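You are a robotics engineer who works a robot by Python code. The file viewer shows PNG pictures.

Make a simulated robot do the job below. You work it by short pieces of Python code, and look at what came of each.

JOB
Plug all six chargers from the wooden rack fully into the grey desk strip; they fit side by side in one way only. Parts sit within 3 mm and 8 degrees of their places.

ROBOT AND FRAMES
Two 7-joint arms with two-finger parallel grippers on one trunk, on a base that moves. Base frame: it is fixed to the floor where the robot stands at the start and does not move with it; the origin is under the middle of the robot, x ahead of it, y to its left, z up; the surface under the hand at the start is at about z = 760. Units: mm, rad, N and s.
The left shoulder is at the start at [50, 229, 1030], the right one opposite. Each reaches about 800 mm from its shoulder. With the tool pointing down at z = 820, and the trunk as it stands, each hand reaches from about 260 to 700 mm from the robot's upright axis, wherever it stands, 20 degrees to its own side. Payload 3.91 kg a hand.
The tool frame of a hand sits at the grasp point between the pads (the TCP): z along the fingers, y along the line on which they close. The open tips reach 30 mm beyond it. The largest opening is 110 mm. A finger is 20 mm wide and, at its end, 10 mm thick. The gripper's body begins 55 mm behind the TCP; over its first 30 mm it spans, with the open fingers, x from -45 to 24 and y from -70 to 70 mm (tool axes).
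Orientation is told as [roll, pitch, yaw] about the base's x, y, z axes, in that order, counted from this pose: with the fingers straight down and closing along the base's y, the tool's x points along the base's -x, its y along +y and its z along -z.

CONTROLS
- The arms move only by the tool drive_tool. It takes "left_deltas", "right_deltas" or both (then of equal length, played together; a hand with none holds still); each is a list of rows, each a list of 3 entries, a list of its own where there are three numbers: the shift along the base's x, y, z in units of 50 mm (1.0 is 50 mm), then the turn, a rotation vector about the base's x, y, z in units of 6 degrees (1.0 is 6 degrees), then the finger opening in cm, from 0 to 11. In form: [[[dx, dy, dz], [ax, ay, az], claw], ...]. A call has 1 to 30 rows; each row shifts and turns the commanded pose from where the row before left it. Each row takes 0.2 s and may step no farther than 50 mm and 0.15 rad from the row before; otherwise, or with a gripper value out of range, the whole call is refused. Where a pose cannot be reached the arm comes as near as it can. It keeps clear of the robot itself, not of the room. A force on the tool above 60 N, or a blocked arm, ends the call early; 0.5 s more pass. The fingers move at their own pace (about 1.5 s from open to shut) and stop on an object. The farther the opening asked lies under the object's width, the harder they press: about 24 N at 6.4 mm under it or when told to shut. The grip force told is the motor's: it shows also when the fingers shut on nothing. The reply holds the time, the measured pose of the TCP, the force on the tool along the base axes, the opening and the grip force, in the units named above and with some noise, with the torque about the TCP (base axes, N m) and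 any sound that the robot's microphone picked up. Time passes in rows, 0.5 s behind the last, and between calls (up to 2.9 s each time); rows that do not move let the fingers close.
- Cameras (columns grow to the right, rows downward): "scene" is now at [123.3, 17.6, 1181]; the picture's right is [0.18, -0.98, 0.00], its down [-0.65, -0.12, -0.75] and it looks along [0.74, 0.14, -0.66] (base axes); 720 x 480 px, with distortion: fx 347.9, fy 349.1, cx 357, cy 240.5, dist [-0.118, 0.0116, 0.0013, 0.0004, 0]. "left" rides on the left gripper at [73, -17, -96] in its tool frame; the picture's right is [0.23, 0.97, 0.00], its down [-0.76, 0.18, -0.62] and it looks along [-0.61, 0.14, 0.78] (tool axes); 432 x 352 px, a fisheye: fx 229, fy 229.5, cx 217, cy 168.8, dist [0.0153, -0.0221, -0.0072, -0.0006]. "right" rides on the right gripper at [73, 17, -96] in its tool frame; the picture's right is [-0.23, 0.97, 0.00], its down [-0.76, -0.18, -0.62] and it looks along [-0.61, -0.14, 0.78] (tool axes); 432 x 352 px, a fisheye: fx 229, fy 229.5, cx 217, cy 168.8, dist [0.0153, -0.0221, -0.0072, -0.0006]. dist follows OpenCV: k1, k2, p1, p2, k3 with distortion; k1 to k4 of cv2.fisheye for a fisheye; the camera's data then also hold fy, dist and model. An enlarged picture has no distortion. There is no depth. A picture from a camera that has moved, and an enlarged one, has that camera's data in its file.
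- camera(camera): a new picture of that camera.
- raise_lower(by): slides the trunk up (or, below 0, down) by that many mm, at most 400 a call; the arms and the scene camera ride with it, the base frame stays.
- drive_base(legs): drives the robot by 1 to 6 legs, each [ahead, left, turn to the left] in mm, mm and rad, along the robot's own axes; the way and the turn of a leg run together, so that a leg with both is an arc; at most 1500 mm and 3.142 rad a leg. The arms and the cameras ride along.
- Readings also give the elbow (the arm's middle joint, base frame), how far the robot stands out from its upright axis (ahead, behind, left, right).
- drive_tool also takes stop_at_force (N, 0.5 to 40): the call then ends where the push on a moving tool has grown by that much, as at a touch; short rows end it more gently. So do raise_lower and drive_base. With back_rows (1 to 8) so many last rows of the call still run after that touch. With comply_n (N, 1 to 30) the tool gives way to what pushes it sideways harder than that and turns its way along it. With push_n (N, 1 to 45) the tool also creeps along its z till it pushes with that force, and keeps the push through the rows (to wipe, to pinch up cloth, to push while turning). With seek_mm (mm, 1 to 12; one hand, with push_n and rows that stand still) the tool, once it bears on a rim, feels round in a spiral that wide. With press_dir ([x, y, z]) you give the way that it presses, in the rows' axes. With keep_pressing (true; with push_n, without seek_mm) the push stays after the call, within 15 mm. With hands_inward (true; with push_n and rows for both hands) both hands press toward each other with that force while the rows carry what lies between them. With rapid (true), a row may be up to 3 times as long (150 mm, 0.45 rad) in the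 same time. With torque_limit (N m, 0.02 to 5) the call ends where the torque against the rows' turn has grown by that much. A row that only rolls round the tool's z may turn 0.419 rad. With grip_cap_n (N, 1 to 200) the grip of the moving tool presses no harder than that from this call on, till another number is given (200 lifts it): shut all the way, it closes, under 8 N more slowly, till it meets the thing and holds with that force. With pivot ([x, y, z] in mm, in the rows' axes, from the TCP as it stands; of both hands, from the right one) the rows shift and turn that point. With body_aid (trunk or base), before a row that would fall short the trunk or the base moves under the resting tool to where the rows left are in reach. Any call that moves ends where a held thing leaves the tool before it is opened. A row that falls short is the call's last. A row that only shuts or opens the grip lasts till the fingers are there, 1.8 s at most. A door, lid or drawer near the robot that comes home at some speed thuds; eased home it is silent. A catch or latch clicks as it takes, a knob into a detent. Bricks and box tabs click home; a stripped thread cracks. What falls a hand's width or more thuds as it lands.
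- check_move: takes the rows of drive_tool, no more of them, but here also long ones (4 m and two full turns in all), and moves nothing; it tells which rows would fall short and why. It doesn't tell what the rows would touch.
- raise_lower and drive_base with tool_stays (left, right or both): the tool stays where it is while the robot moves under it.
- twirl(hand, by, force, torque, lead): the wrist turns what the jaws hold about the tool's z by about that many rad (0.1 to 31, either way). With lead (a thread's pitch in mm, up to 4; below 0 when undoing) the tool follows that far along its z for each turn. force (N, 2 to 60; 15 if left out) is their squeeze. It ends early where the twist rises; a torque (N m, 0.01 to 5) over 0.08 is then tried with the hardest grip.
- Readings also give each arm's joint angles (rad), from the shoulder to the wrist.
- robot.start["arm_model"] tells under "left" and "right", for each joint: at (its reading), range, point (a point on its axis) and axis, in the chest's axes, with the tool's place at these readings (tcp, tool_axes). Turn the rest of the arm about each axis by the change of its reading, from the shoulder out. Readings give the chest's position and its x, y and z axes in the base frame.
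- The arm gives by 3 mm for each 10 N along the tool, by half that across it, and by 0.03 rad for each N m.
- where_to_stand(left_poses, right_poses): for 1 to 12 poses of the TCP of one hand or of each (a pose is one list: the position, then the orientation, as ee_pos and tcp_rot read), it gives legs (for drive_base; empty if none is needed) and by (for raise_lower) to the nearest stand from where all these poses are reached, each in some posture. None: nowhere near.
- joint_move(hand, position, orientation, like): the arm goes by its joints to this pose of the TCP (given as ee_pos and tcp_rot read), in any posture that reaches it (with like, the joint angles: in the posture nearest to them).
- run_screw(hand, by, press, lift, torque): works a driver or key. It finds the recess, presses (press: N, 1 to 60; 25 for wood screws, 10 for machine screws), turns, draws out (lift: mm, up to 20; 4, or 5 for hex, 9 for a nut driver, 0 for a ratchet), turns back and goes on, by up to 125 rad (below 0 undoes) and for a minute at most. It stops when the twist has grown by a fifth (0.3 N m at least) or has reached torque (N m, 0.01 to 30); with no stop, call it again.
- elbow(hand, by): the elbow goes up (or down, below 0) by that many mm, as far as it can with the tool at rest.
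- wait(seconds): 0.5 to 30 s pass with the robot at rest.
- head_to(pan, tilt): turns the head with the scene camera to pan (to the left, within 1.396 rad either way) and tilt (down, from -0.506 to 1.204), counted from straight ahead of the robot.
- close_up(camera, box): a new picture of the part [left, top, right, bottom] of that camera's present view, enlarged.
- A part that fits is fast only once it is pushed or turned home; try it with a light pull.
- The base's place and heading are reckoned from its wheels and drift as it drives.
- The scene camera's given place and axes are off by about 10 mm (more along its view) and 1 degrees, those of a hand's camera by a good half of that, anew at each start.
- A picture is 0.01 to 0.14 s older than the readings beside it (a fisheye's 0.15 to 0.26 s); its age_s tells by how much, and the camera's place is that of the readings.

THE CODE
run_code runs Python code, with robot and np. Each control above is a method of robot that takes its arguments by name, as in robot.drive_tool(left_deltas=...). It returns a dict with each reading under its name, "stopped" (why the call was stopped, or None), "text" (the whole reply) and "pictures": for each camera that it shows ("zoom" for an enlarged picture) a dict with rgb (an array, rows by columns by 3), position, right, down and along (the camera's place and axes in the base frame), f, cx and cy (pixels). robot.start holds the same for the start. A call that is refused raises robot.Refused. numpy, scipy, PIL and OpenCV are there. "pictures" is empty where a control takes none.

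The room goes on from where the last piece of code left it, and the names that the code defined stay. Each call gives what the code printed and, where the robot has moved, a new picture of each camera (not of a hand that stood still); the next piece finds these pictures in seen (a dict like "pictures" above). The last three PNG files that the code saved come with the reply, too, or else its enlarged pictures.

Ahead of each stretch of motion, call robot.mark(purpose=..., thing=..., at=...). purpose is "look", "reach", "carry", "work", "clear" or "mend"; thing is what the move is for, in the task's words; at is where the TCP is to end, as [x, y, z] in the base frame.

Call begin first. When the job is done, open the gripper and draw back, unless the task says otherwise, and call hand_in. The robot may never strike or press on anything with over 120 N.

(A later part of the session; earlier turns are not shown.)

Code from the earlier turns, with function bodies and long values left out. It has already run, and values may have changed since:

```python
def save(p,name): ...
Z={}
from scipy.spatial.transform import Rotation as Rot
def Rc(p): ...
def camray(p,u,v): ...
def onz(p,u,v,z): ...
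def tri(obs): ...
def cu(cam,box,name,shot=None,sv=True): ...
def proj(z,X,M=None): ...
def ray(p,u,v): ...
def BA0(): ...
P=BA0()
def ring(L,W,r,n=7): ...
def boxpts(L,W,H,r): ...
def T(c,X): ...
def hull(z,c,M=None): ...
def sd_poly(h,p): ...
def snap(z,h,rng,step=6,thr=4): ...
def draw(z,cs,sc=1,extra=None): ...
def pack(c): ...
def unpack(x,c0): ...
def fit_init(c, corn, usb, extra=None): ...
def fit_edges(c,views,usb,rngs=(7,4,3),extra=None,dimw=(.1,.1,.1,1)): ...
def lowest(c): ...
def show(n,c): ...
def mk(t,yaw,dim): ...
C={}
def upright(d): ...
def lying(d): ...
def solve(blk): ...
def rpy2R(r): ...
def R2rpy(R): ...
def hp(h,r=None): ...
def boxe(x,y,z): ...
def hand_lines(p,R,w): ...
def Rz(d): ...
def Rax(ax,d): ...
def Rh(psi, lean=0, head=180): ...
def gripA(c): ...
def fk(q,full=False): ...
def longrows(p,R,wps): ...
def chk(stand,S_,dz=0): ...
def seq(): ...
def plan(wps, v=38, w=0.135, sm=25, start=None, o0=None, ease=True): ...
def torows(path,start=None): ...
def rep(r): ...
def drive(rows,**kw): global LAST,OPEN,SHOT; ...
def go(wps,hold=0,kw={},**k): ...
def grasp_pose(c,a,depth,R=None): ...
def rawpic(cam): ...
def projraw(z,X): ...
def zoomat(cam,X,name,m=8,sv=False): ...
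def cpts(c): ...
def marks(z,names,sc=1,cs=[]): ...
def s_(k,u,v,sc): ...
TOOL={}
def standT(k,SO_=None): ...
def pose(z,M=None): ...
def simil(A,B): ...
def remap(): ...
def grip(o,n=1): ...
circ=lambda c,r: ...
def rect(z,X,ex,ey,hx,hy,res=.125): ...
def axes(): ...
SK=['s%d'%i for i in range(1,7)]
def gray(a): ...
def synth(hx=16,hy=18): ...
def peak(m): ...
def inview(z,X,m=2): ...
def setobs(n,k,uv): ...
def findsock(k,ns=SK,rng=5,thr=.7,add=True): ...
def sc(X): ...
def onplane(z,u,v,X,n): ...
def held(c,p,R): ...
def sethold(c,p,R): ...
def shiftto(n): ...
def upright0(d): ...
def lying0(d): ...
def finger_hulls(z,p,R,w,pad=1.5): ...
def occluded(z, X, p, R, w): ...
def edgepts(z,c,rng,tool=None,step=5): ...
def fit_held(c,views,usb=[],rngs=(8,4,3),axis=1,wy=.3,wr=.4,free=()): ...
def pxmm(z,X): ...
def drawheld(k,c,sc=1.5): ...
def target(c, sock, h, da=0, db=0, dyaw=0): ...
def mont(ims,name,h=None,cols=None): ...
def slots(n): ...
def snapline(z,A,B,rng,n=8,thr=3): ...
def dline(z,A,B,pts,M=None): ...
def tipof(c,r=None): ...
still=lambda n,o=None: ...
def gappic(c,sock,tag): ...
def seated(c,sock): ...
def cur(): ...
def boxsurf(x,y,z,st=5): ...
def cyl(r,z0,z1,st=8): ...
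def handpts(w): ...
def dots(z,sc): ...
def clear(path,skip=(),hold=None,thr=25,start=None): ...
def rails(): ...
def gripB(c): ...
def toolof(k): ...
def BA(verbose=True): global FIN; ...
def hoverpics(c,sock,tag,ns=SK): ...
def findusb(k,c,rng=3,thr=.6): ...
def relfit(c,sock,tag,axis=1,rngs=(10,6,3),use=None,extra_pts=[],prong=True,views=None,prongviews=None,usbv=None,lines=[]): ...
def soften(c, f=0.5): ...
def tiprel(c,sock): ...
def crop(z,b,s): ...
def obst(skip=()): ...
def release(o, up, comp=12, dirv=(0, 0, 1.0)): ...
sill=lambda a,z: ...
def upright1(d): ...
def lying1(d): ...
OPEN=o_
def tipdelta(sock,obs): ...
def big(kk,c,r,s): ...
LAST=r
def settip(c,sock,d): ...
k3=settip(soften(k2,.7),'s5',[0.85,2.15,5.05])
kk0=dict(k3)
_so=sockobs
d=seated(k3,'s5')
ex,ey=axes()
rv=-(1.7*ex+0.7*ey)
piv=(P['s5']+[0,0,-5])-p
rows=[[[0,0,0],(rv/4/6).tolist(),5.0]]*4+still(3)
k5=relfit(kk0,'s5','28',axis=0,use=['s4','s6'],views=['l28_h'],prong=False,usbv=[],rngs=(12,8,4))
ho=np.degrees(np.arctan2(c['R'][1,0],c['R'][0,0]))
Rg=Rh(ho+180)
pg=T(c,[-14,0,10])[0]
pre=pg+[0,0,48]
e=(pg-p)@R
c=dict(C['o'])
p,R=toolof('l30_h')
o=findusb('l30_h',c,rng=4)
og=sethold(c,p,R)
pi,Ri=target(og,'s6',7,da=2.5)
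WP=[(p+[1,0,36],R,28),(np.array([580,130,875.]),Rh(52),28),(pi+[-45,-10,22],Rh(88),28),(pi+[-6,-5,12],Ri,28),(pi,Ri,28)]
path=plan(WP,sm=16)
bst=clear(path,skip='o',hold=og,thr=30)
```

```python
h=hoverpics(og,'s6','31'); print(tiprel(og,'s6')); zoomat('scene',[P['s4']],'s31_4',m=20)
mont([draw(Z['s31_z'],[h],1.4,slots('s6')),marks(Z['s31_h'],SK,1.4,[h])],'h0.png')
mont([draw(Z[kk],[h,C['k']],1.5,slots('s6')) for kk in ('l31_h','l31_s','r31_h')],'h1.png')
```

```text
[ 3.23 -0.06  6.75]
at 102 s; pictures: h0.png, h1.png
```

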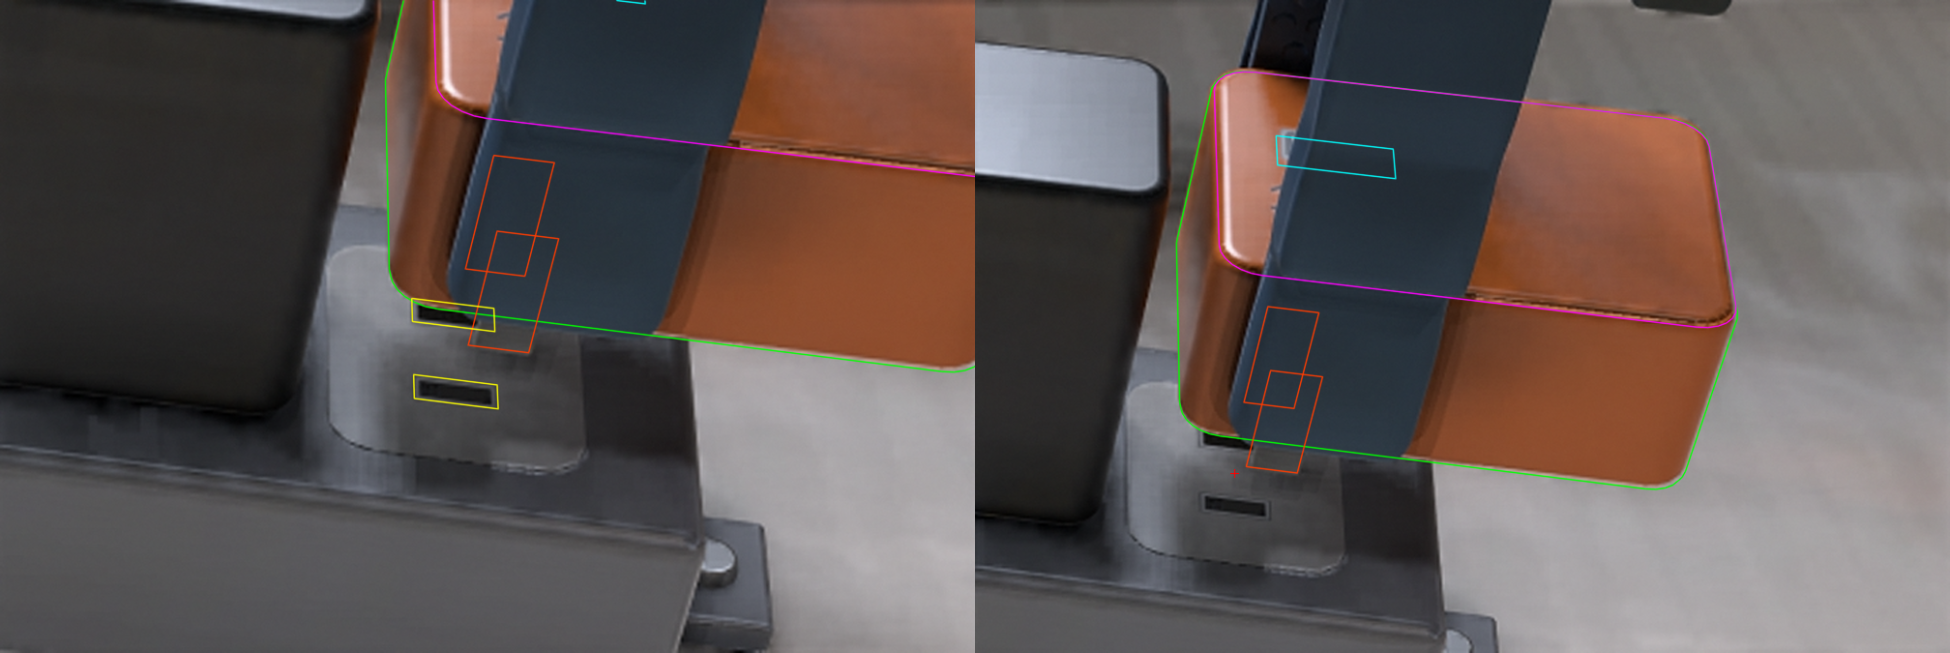

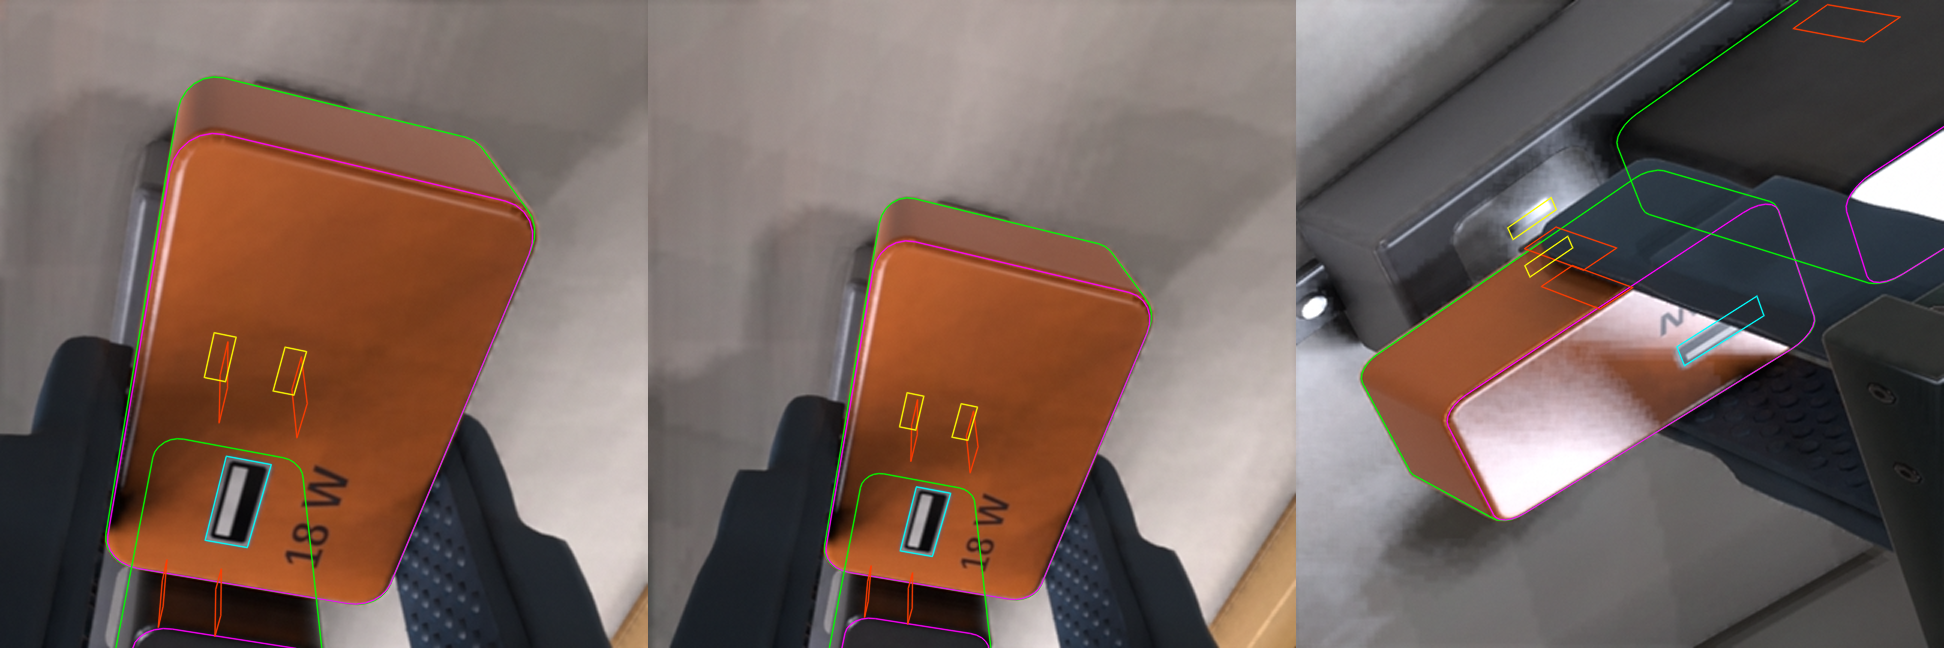

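```python
og['dim']=og['dim'].copy(); og['dim'][1]=41.3
o2=relfit(og,'s6','31',use=['s4'],prong=False,rngs=(6,4,3))
tp=tiprel(o2,'s6'); print(tp)
assert abs(tp[0]-3.4)<.8 and abs(tp[1])<1
o3=settip(soften(o2,.5),'s6',[(tp[0]+3.5)/2,tp[1]*.7,tp[2]])
robot.mark(purpose='work',thing='orange 18 W charger',at=target(o3,'s6',-16)[0].tolist())
path=[(*target(o3,'s6',h_,da=da),28) for h_,da in ((5,1.2),(3,0),(1,0),(-1.5,0),(-4,0),(-6,0))]
r=drive(torows(path),stop_at_force=9); tp=tiprel(o3,'s6'); print(tp)
if tp[2]<-2.4:
    r=drive(still(11),push_n=32,comply_n=4,press_dir=[0,0,-1]); print(tiprel(o3,'s6'))
gappic(o3,'s6','32')
```

```text
usb l31_h 0.91 -0.18 0.03
socks ['s31_4'] hand err [ 0.12  0.41 -0.21] [-0.01 -0.11 -0.09] in hand [14.61 -0.05 10.98] [-0.02  0.36  0.06] pa -15.52 usb [-15.52   4.27] dim [59.82 41.74 25.85  4.92]
TIP along,across,up [3.22 0.23 7.06] sd [0.36 1.02 0.81] rot [-0.1  -0.22 -0.19]
[3.22 0.23 7.06]
t 103.9 stopped None | pos [670.3, -33.9, 839.0] rot [0.003, -0.009, 1.604] F [-0.3, -0.5, 2.9] T [0.05, -0.01, -0.04] w 41.0 gf 23.6 q [1.806, 0.771, -1.929, 1.494, -1.386, 1.401, -0.291] elbow [556.1, 238.3, 1078.2] chest [87.9, 28.4, 1030.9]
  >> left joints allow a turn about the tool's z of: [2.618, -3.316] / stops so far: 1
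[-1.59  1.85 -3.77]
t 106.3 stopped None | pos [669.4, -33.5, 827.7] rot [-0.004, -0.001, 1.605] F [-0.9, 3.6, 30.0] T [0.12, 0.14, -0.01] w 41.0 gf 24.2 q [1.777, 0.773, -1.93, 1.492, -1.407, 1.372, -0.29] elbow [557.9, 241.3, 1070.6] chest [85.5, 28.2, 1030.2]
  >> left joints allow a turn about the tool's z of: [2.618, -3.316] / heard: snap / stops so far: 1
[  0.1    0.2  -17.53]
at 106 s; pictures: scene, left, h0.png, h1.png
```

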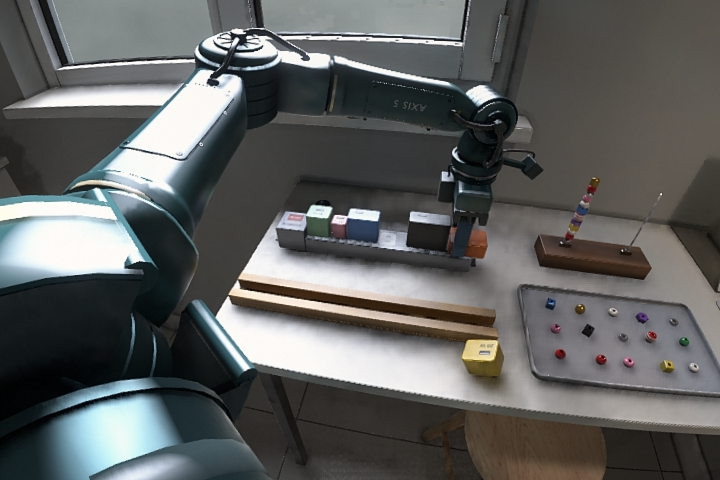

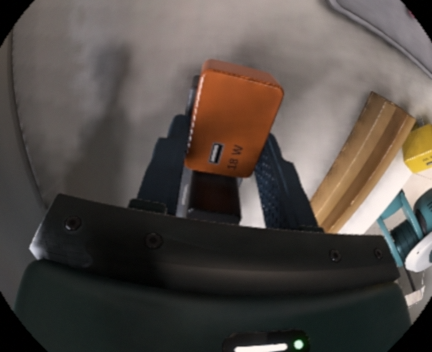

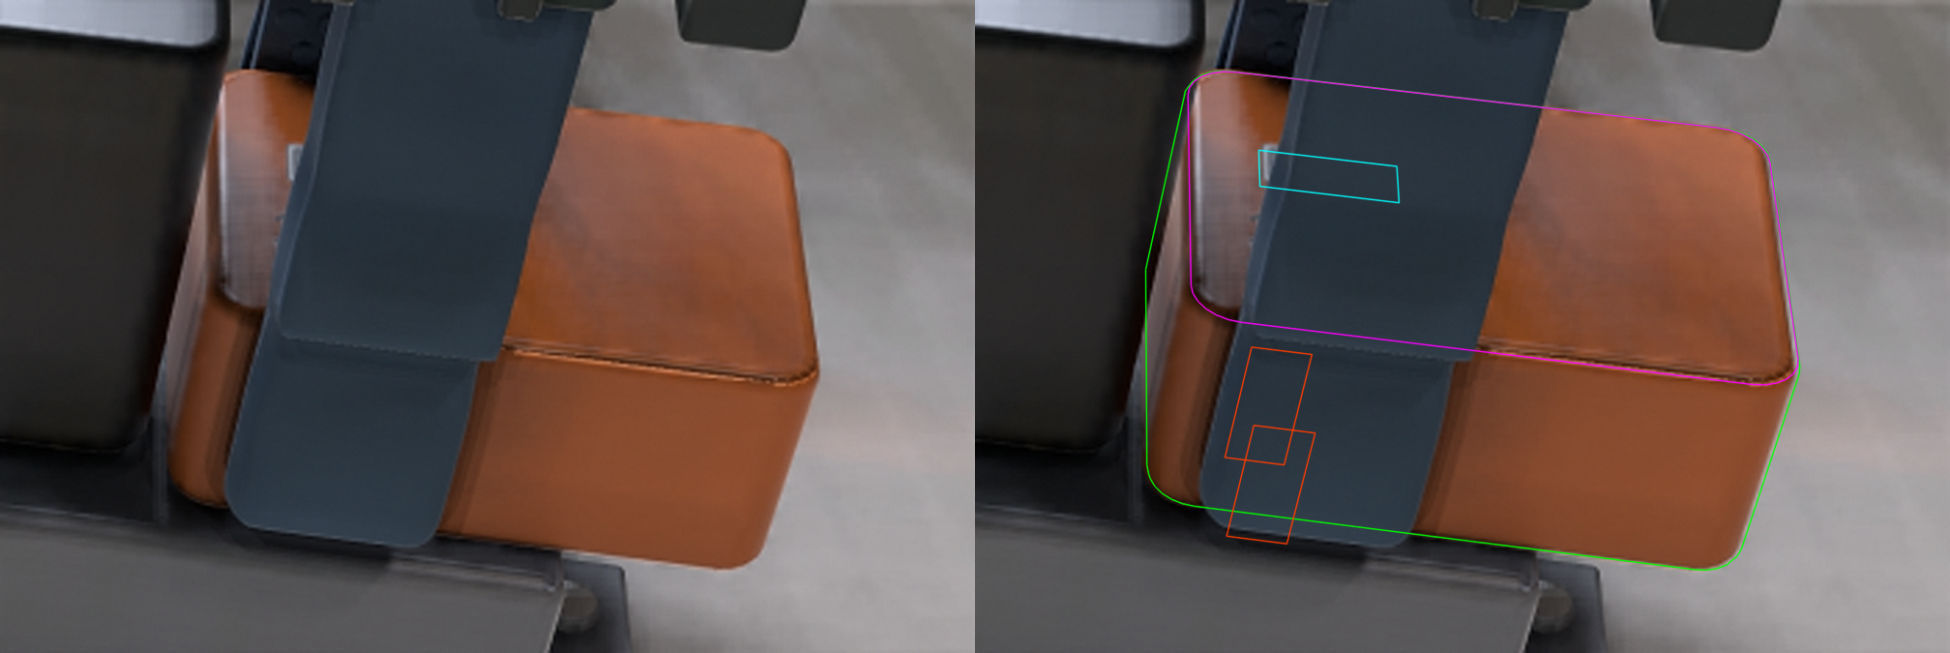

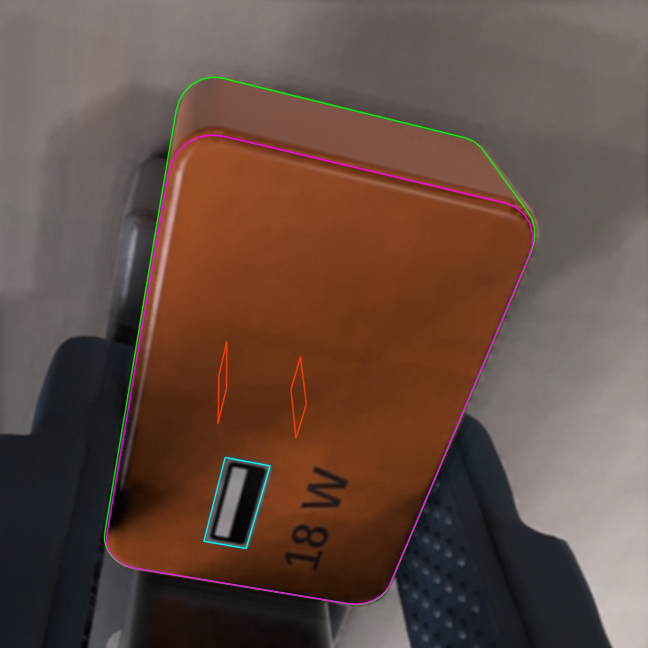

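```python
C['o']=seated(o3,'s6')
c=C['y']; 
# it rests on its prongs and one edge, so its cross axis is level
bb=c['R'][:,1].copy(); print(bb); bb[2]=0; bb/=np.linalg.norm(bb); c['R']=Rot.from_rotvec(np.cross(c['R'][:,1],bb)).as_matrix()@c['R']
Rg=gripB(c); pg=T(c,[-6,0,-22])[0]-30*Rg[:,2]; pre=pg-50*Rg[:,2]; print(pg,R2rpy(Rg))
o_=OPEN; OPEN=52; clear(plan([(pg,Rg,48)],start=(pre,Rg),v=15),start=(pre,Rg),thr=30); OPEN=o_
y=sethold(dict(c),pg,Rg); y['pa']=y['usb'][0]; pi,Ri=target(y,'s4',7); print(pi,R2rpy(Ri))
p,R=cur()
print(robot.check_move(left_deltas=longrows(p,R,[(p+[0,0,55],R),(pre,Rg),(pg,Rg),(pre,Rg),(np.array([540,0,875.]),Rh(140,15,76)),(np.array([600,60,890.]),Rh(210)),(pi+[0,0,40],Ri),(pi-[0,0,25],Ri)]))['text'])
robot.mark(purpose='clear',thing='orange 18 W charger',at=(p+[0,-6,52]).tolist())
r=release(58,52,comp=12,dirv=(0,-.1,1))
robot.mark(purpose='reach',thing='yellow 20 W charger',at=pg.tolist())
WP=[(np.array([600,-48,888.]),Rh(86,10,76),56),(pre+[22,6,22],Rg,52),(pre,Rg,52)]
bst=clear(plan(WP,sm=18),thr=35)
assert min(v[0] for v in bst.values())>7
r=go(WP,sm=18,hold=2)
zoomat('left',cpts(C['y']),'l33_y',m=14); zoomat('scene',np.r_[cpts(C['o']),cpts(C['k'])],'s33_o',m=8); zoomat('scene',np.r_[cpts(C['y'])],'s33_y',m=10)
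o=findusb('l33_y',C['y'],rng=4)
mont([draw(Z['l33_y'],[C['y']],1.5),draw(Z['s33_y'],[C['y']],1.3)],'h0.png'); mont([marks(Z['s33_o'],SK,1.5,[C['k'],C['o']])],'h1.png')
```

```text
[-0.97  0.23 -0.  ]
[473.27 -66.47 806.64] [-0.    0.53  1.34]
clearance {('fing', 'rail1'): (0.7, 5.0), ('fing', 'y'): (7.1, 5.7), ('fing', 'desk'): (14.7, 5.7), ('fing', 'tray'): (29.5, 5.7)} rows 6
[665.91  79.91 850.44] [ 0.    0.   -1.54]
every row is in reach
t 108.0 stopped None | pos [668.3, -37.3, 873.3] rot [-0.001, -0.01, 1.604] F [0.1, -0.6, -0.3] T [0.01, 0.0, -0.03] w 58.2 gf 0.1 q [1.85, 0.763, -1.887, 1.484, -1.363, 1.48, -0.288] elbow [555.1, 237.3, 1091.7] chest [88.1, 28.3, 1031.2]
  >> left joints allow a turn about the tool's z of: [2.618, -3.316] / stops so far: 1
rose [-1.1  -3.44 47.41]
clearance {('fing', 'k'): (14.0, 0.3), ('fing', 'o'): (28.1, 0.0), ('fing', 'y'): (29.4, 7.7)} rows 8
t 110.1 stopped None | pos [478.7, -41.9, 848.1] rot [0.004, 0.532, 1.338] F [-0.5, 0.9, 0.3] T [-0.01, 0.03, 0.04] w 53.3 gf 0.1 q [1.719, 1.161, -1.81, 2.297, -1.527, 0.925, -0.129] elbow [521.2, 348.2, 1050.8] chest [87.3, 28.2, 1030.9]
  >> left joints allow a turn about the tool's z of: [2.793, -3.142] / stops so far: 1
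  err [ 0.36  0.09 -0.87] [ 0.19  0.1  -0.08]
usb l33_y 0.97 -0.29 0.51
at 110 s; pictures: scene, left, h0.png, h1.png
```

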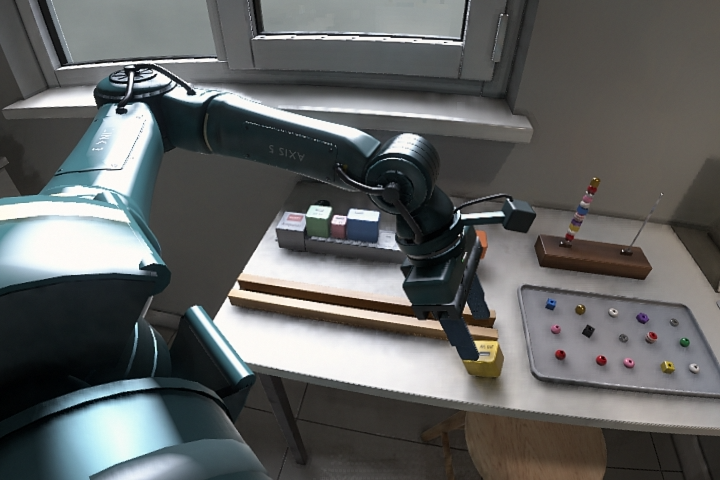

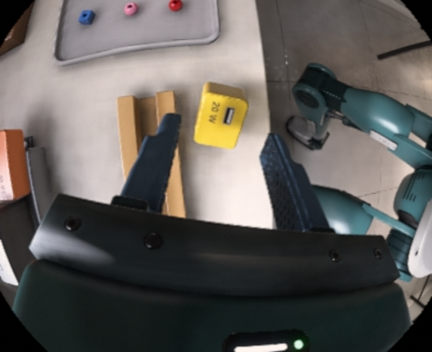

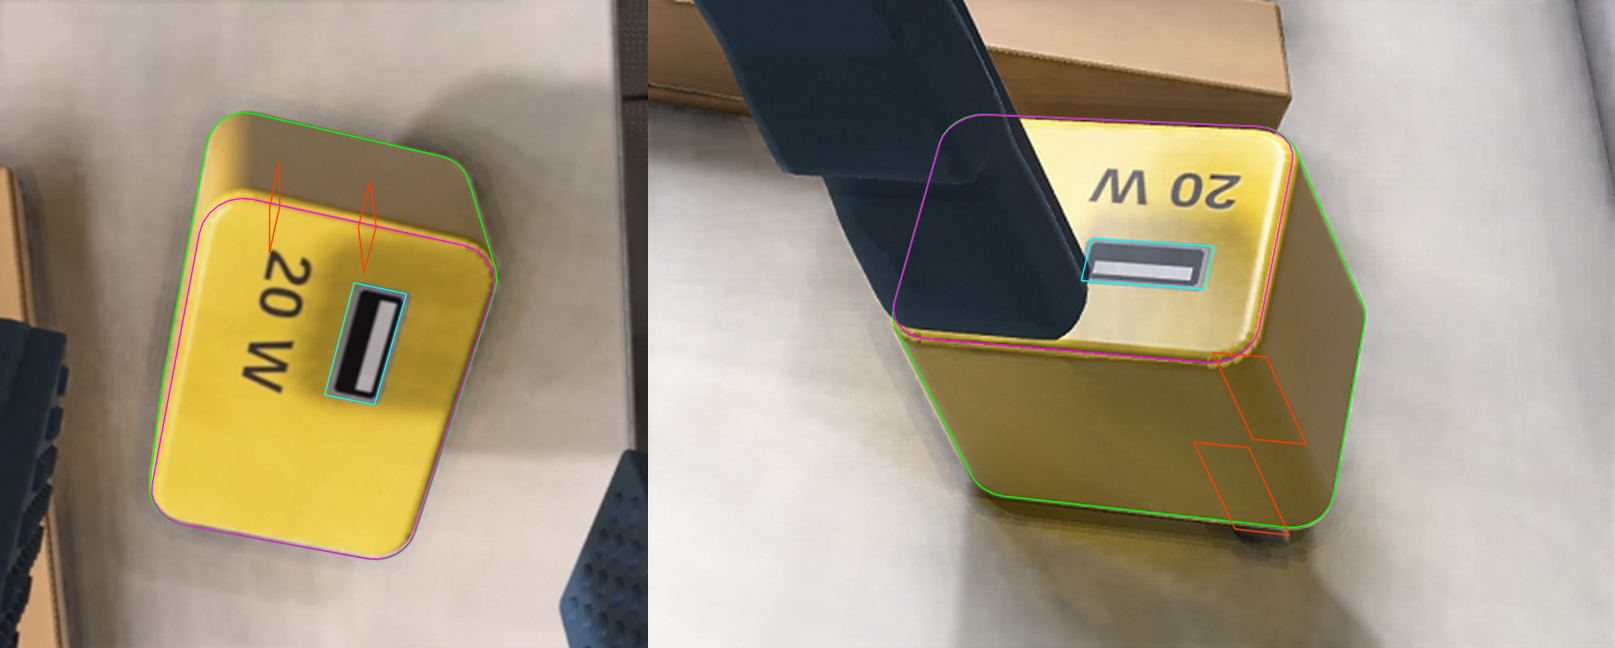

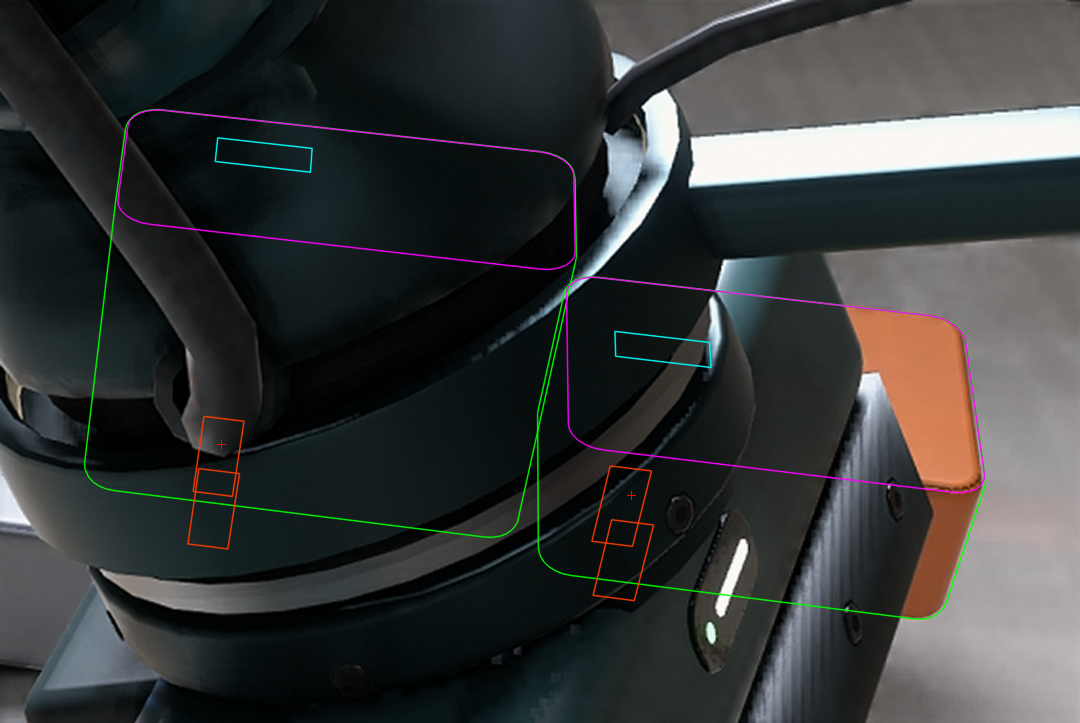

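```python
pg=T(c,[-6.5,0.8,-20.5])[0]-30*Rg[:,2]
WP=[(pg-24*Rg[:,2],Rg,45),(pg,Rg,42.5)]
bst=clear(plan(WP,v=13,sm=10),thr=30)
assert min(v[0] for v in bst.values())>2.8
robot.mark(purpose='reach',thing='yellow 20 W charger',at=pg.tolist())
r=go(WP,v=13,sm=10,kw=dict(stop_at_force=3))
p,R=cur(); e=(pg-p)@R; print('off',e)
if r['stopped'] is None and abs(e[1])<3 and np.abs(e).max()<3.5: r=grip(20,2)
```

```text
clearance {('fing', 'y'): (3.6, 5.7), ('fing', 'rail1'): (4.1, 4.3), ('fing', 'desk'): (16.3, 5.7)} rows 6
t 112.6 stopped None | pos [473.6, -65.7, 808.0] rot [0.003, 0.534, 1.337] F [-0.3, 0.2, 0.0] T [0.0, 0.0, -0.04] w 43.3 gf 0.1 q [1.676, 1.045, -1.897, 2.251, -1.658, 0.822, -0.033] elbow [537.2, 319.9, 1037.9] chest [87.7, 27.8, 1026.9]
  >> left joints allow a turn about the tool's z of: [2.967, -2.967] / stops so far: 1
  err [1.75 0.2  0.17] [ 0.05  0.16 -0.15]
off [0.43 1.65 0.46]
t 113.6 stopped None | pos [473.7, -65.8, 808.1] rot [0.003, 0.534, 1.337] F [-0.5, -0.4, 0.6] T [0.03, 0.01, 0.01] w 33.1 gf 23.7 q [1.676, 1.044, -1.895, 2.251, -1.658, 0.822, -0.033] elbow [537.2, 319.9, 1037.9] chest [87.7, 27.8, 1026.9]
  >> left joints allow a turn about the tool's z of: [2.967, -2.967] / stops so far: 1
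at 114 s; pictures: scene, left
```

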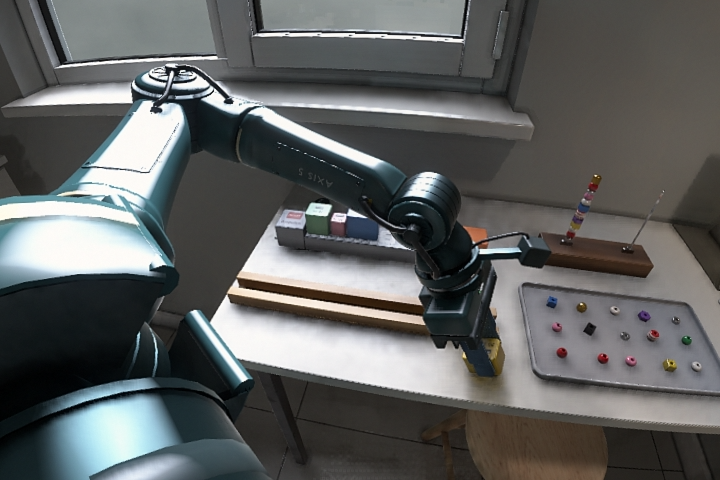

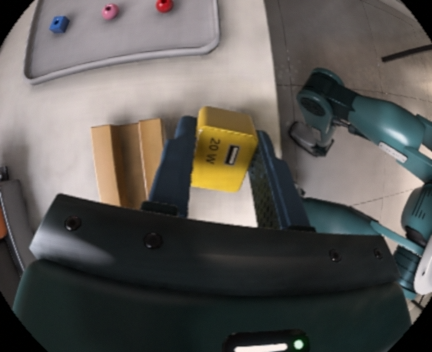

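```python
c=dict(C['y']); c['dim']=np.array([42.3,33.3,29.5,4.9]); c['pa']=c['usb'][0]
zoomat('left',cpts(c),'l34_h',m=10); p,R=toolof('l34_h'); TOOL['l34_h']=(p,R,LAST['left_grip_width'])
o=findusb('l34_h',c,rng=4); X=T(c,[*c['usb'],0])[0]; c['t']=c['t']+onplane(Z['l34_h'],*o[0][1:],X,c['R'][:,2])-X
y=sethold(c,p,R); print(y['ht'],y['hR'].round(3).tolist()); y['ht'][1]=0
y['hR']=Rot.from_rotvec(np.cross(y['hR'][:,1],[0,1,0])).as_matrix()@y['hR']
mont([drawheld('l34_h',y,1.5)],'h2.png')
pi,Ri=target(y,'s4',42); print(pi,R2rpy(Ri))
WP=[(p+[-2,8,42],R,20),(np.array([535,-5,880.]),Rh(135,16,76),20),(np.array([600,55,898.]),Rh(205,3,76),20),(pi+[-12,0,14],Rh(264),20),(pi,Ri,20)]
path=plan(WP,sm=14,w=.146); bst=clear(path,skip='y',hold=y,thr=30)
assert min(v[0] for kk,v in bst.items() if kk[1][:4] not in('desk',))>3.5
robot.mark(purpose='carry',thing='yellow 20 W charger',at=target(y,'s4',-16)[0].tolist())
r=go(WP,sm=14,w=.146,hold=2)
```

```text
usb l34_h 0.95 0.36 -0.52
[-6.44  0.31  9.94] [[-1.0, 0.001, -0.0], [0.001, 1.0, 0.004], [0.0, 0.004, -1.0]]
[665.9   80.35 887.79] [ 0.   -0.   -1.54]
clearance {('prong', 'desk'): (2.6, 0.0), ('held', 'desk'): (3.5, 0.0), ('held', 'k'): (5.9, 26.7), ('fing', 'rail1'): (8.0, 0.0), ('prong', 'b'): (12.6, 25.7), ('held', 'rail1'): (13.1, 0.0), ('held', 'b'): (13.4, 26.7), ('prong', 'k'): (19.5, 22.3), ('fing', 'desk'): (20.5, 0.0), ('fing', 'b'): (23.8, 26.7), ('fing', 'k'): (25.1, 26.7), ('held', 'tray'): (27.4, 0.0), ('prong', 'rail1'): (28.3, 4.3), ('prong', 'tray'): (28.6, 0.0)} rows 27
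t 119.5 stopped None | pos [664.5, 80.3, 888.0] rot [-0.002, 0.002, -1.539] F [-0.6, -0.1, -0.5] T [0.01, 0.04, 0.0] w 33.1 gf 23.9 q [1.983, 1.115, -1.957, 1.714, -1.395, 1.538, 2.737] elbow [520.2, 344.5, 1086.1] chest [87.6, 28.3, 1030.7]
  >> left joints allow a turn about the tool's z of: [5.76, -0.175] / stops so far: 1
  err [-2.51 -0.36  1.69] [0.13 0.21 0.  ]
at 120 s; pictures: scene, left, h2.png
```

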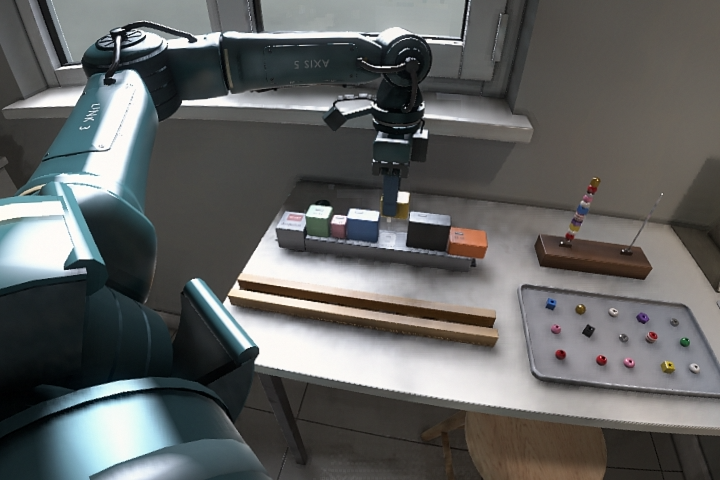

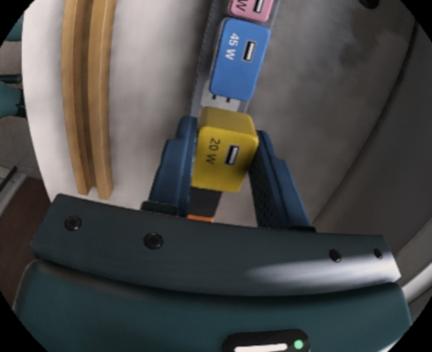

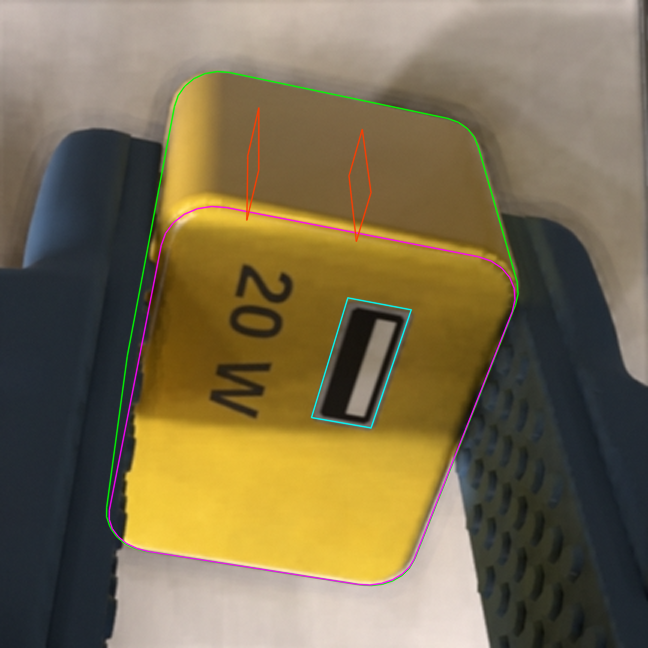

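```python
h=hoverpics(y,'s4','35'); print(tiprel(y,'s4'))
zoomat('left',[P['s4']],'l35_4',m=24)
y2=relfit(y,'s4','35',use=['s4'],prongviews=['s35_h'],views=['s35_h','l35_h'],rngs=(8,5,3))
d=held(y2,*cur()); mont([draw(Z['s35_h'],[d,C['b'],C['k']],1.5,slots('s4')),draw(Z['l35_4'],[d,C['b']],1.5,slots('s4'))],'h2.png')
```

```text
[ 0.15 -2.72 43.69]
usb l35_h 0.9 0.08 0.34
socks ['s35_h', 's35_z'] hand err [ 0.31  0.25 -0.42] [-0.25  0.1   0.37] in hand [-6.39 -0.1   9.97] [ 0.06  0.05 -0.05] pa -7.28 usb [-7.28  4.51] dim [42.36 33.31 29.06  4.9 ]
TIP along,across,up [ 0.15 -2.66 43.68] sd [0.17 1.14 0.87] rot [-0.37 -0.07  0.42]
at 120 s; pictures: h0.png, h1.png, h2.png
```

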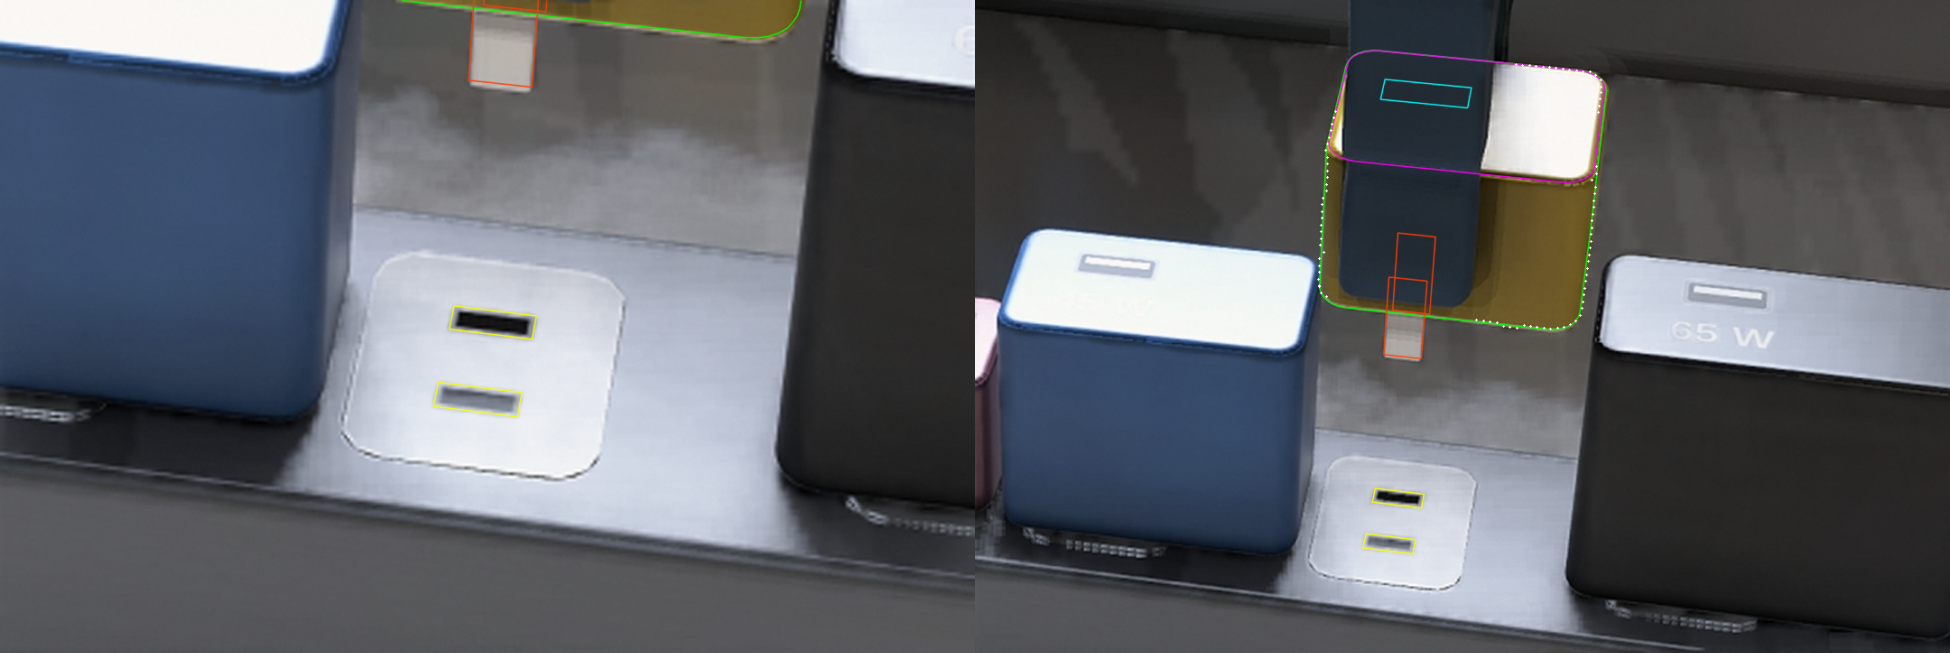

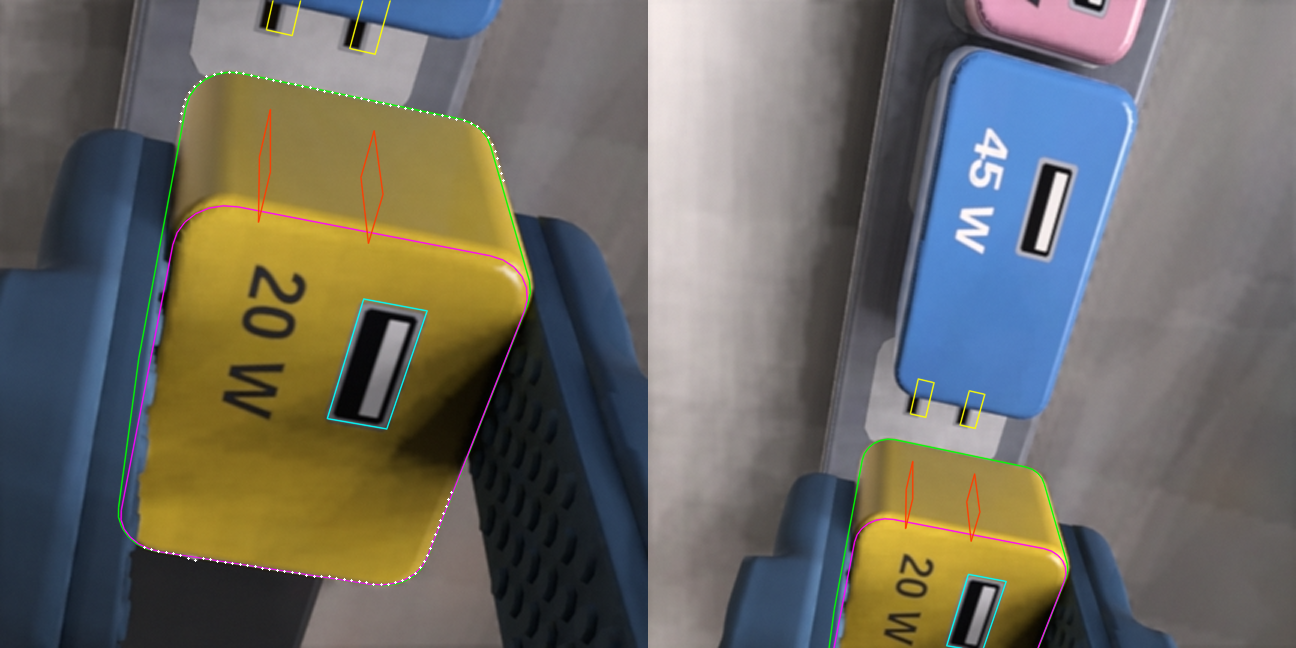

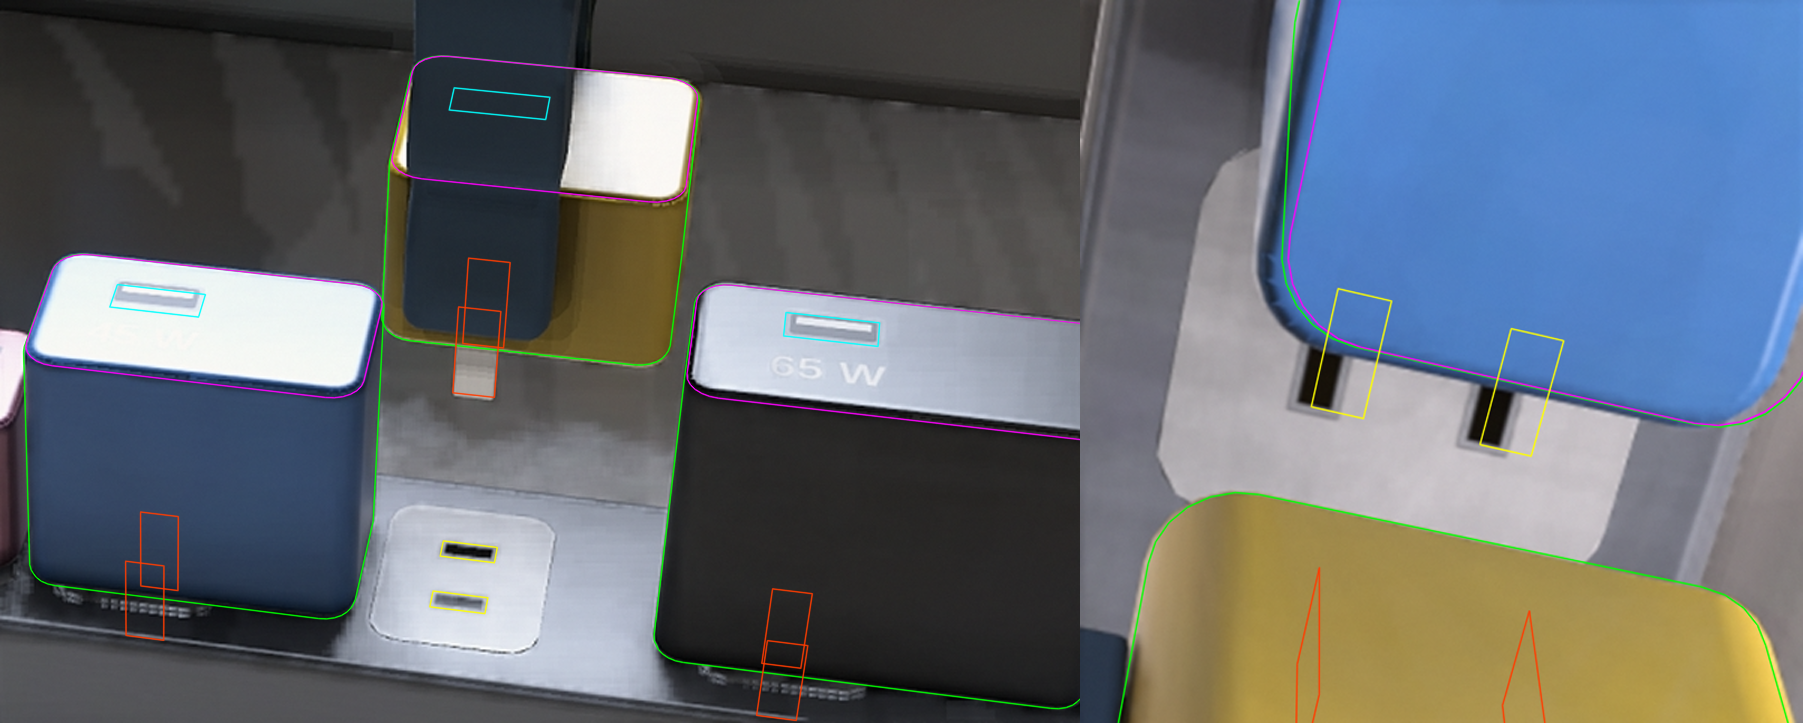

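```python
ex,ey=axes()
xp=[('l35_4',P['s4']+4.4*ex-6.35*ey,np.array(s_('',1313-1080,411,1.5)[1:])),('l35_4',P['s4']+4.4*ex+6.35*ey,np.array(s_('',1483-1080,450,1.5)[1:]))]
y2=relfit(y,'s4','35',use=['s4'],prongviews=['s35_h'],views=['s35_h','l35_h'],rngs=(8,5,3),extra_pts=xp)
y3=soften(y2,.5)
path=[(*target(y3,'s4',h_),20) for h_ in (39,35,30,25,20,15,10,6.5,5,5,5)]
r=drive(torows(path),stop_at_force=5)
h=hoverpics(y3,'s4','36'); print(tiprel(y3,'s4'))
mont([draw(Z['s36_z'],[h],1.4,slots('s4')),draw(Z['s36_z'],[],1.4)],'h0.png')
mont([draw(Z[kk],[h,C['b']],1.5,slots('s4')) for kk in ('l36_h','l36_s','r36_h')],'h1.png')
```

```text
usb l35_h 0.9 0.08 0.34
socks ['s35_h', 's35_z', 'l35_4', 'l35_4'] hand err [ 0.76 -0.53  0.07] [2.25 1.19 1.72] in hand [-6.13 -0.09 10.26] [-0.06 -1.32 -0.02] pa -6.69 usb [-6.69  4.6 ] dim [42.51 33.4  29.03  4.9 ]
TIP along,across,up [-0.09 -3.12 43.81] sd [0.15 0.6  0.57] rot [-1.24  1.1   1.77]
t 121.9 stopped None | pos [666.6, 81.1, 848.5] rot [0.008, -0.005, -1.549] F [-0.3, -0.8, -0.4] T [-0.02, 0.0, 0.01] w 33.1 gf 23.7 q [1.944, 1.117, -2.019, 1.726, -1.433, 1.431, 2.728] elbow [520.8, 343.9, 1073.5] chest [87.4, 27.9, 1028.7]
  >> left joints allow a turn about the tool's z of: [5.585, -0.175] / stops so far: 1
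[-0.68  1.54  2.91]
at 122 s; pictures: scene, left, h0.png, h1.png
```

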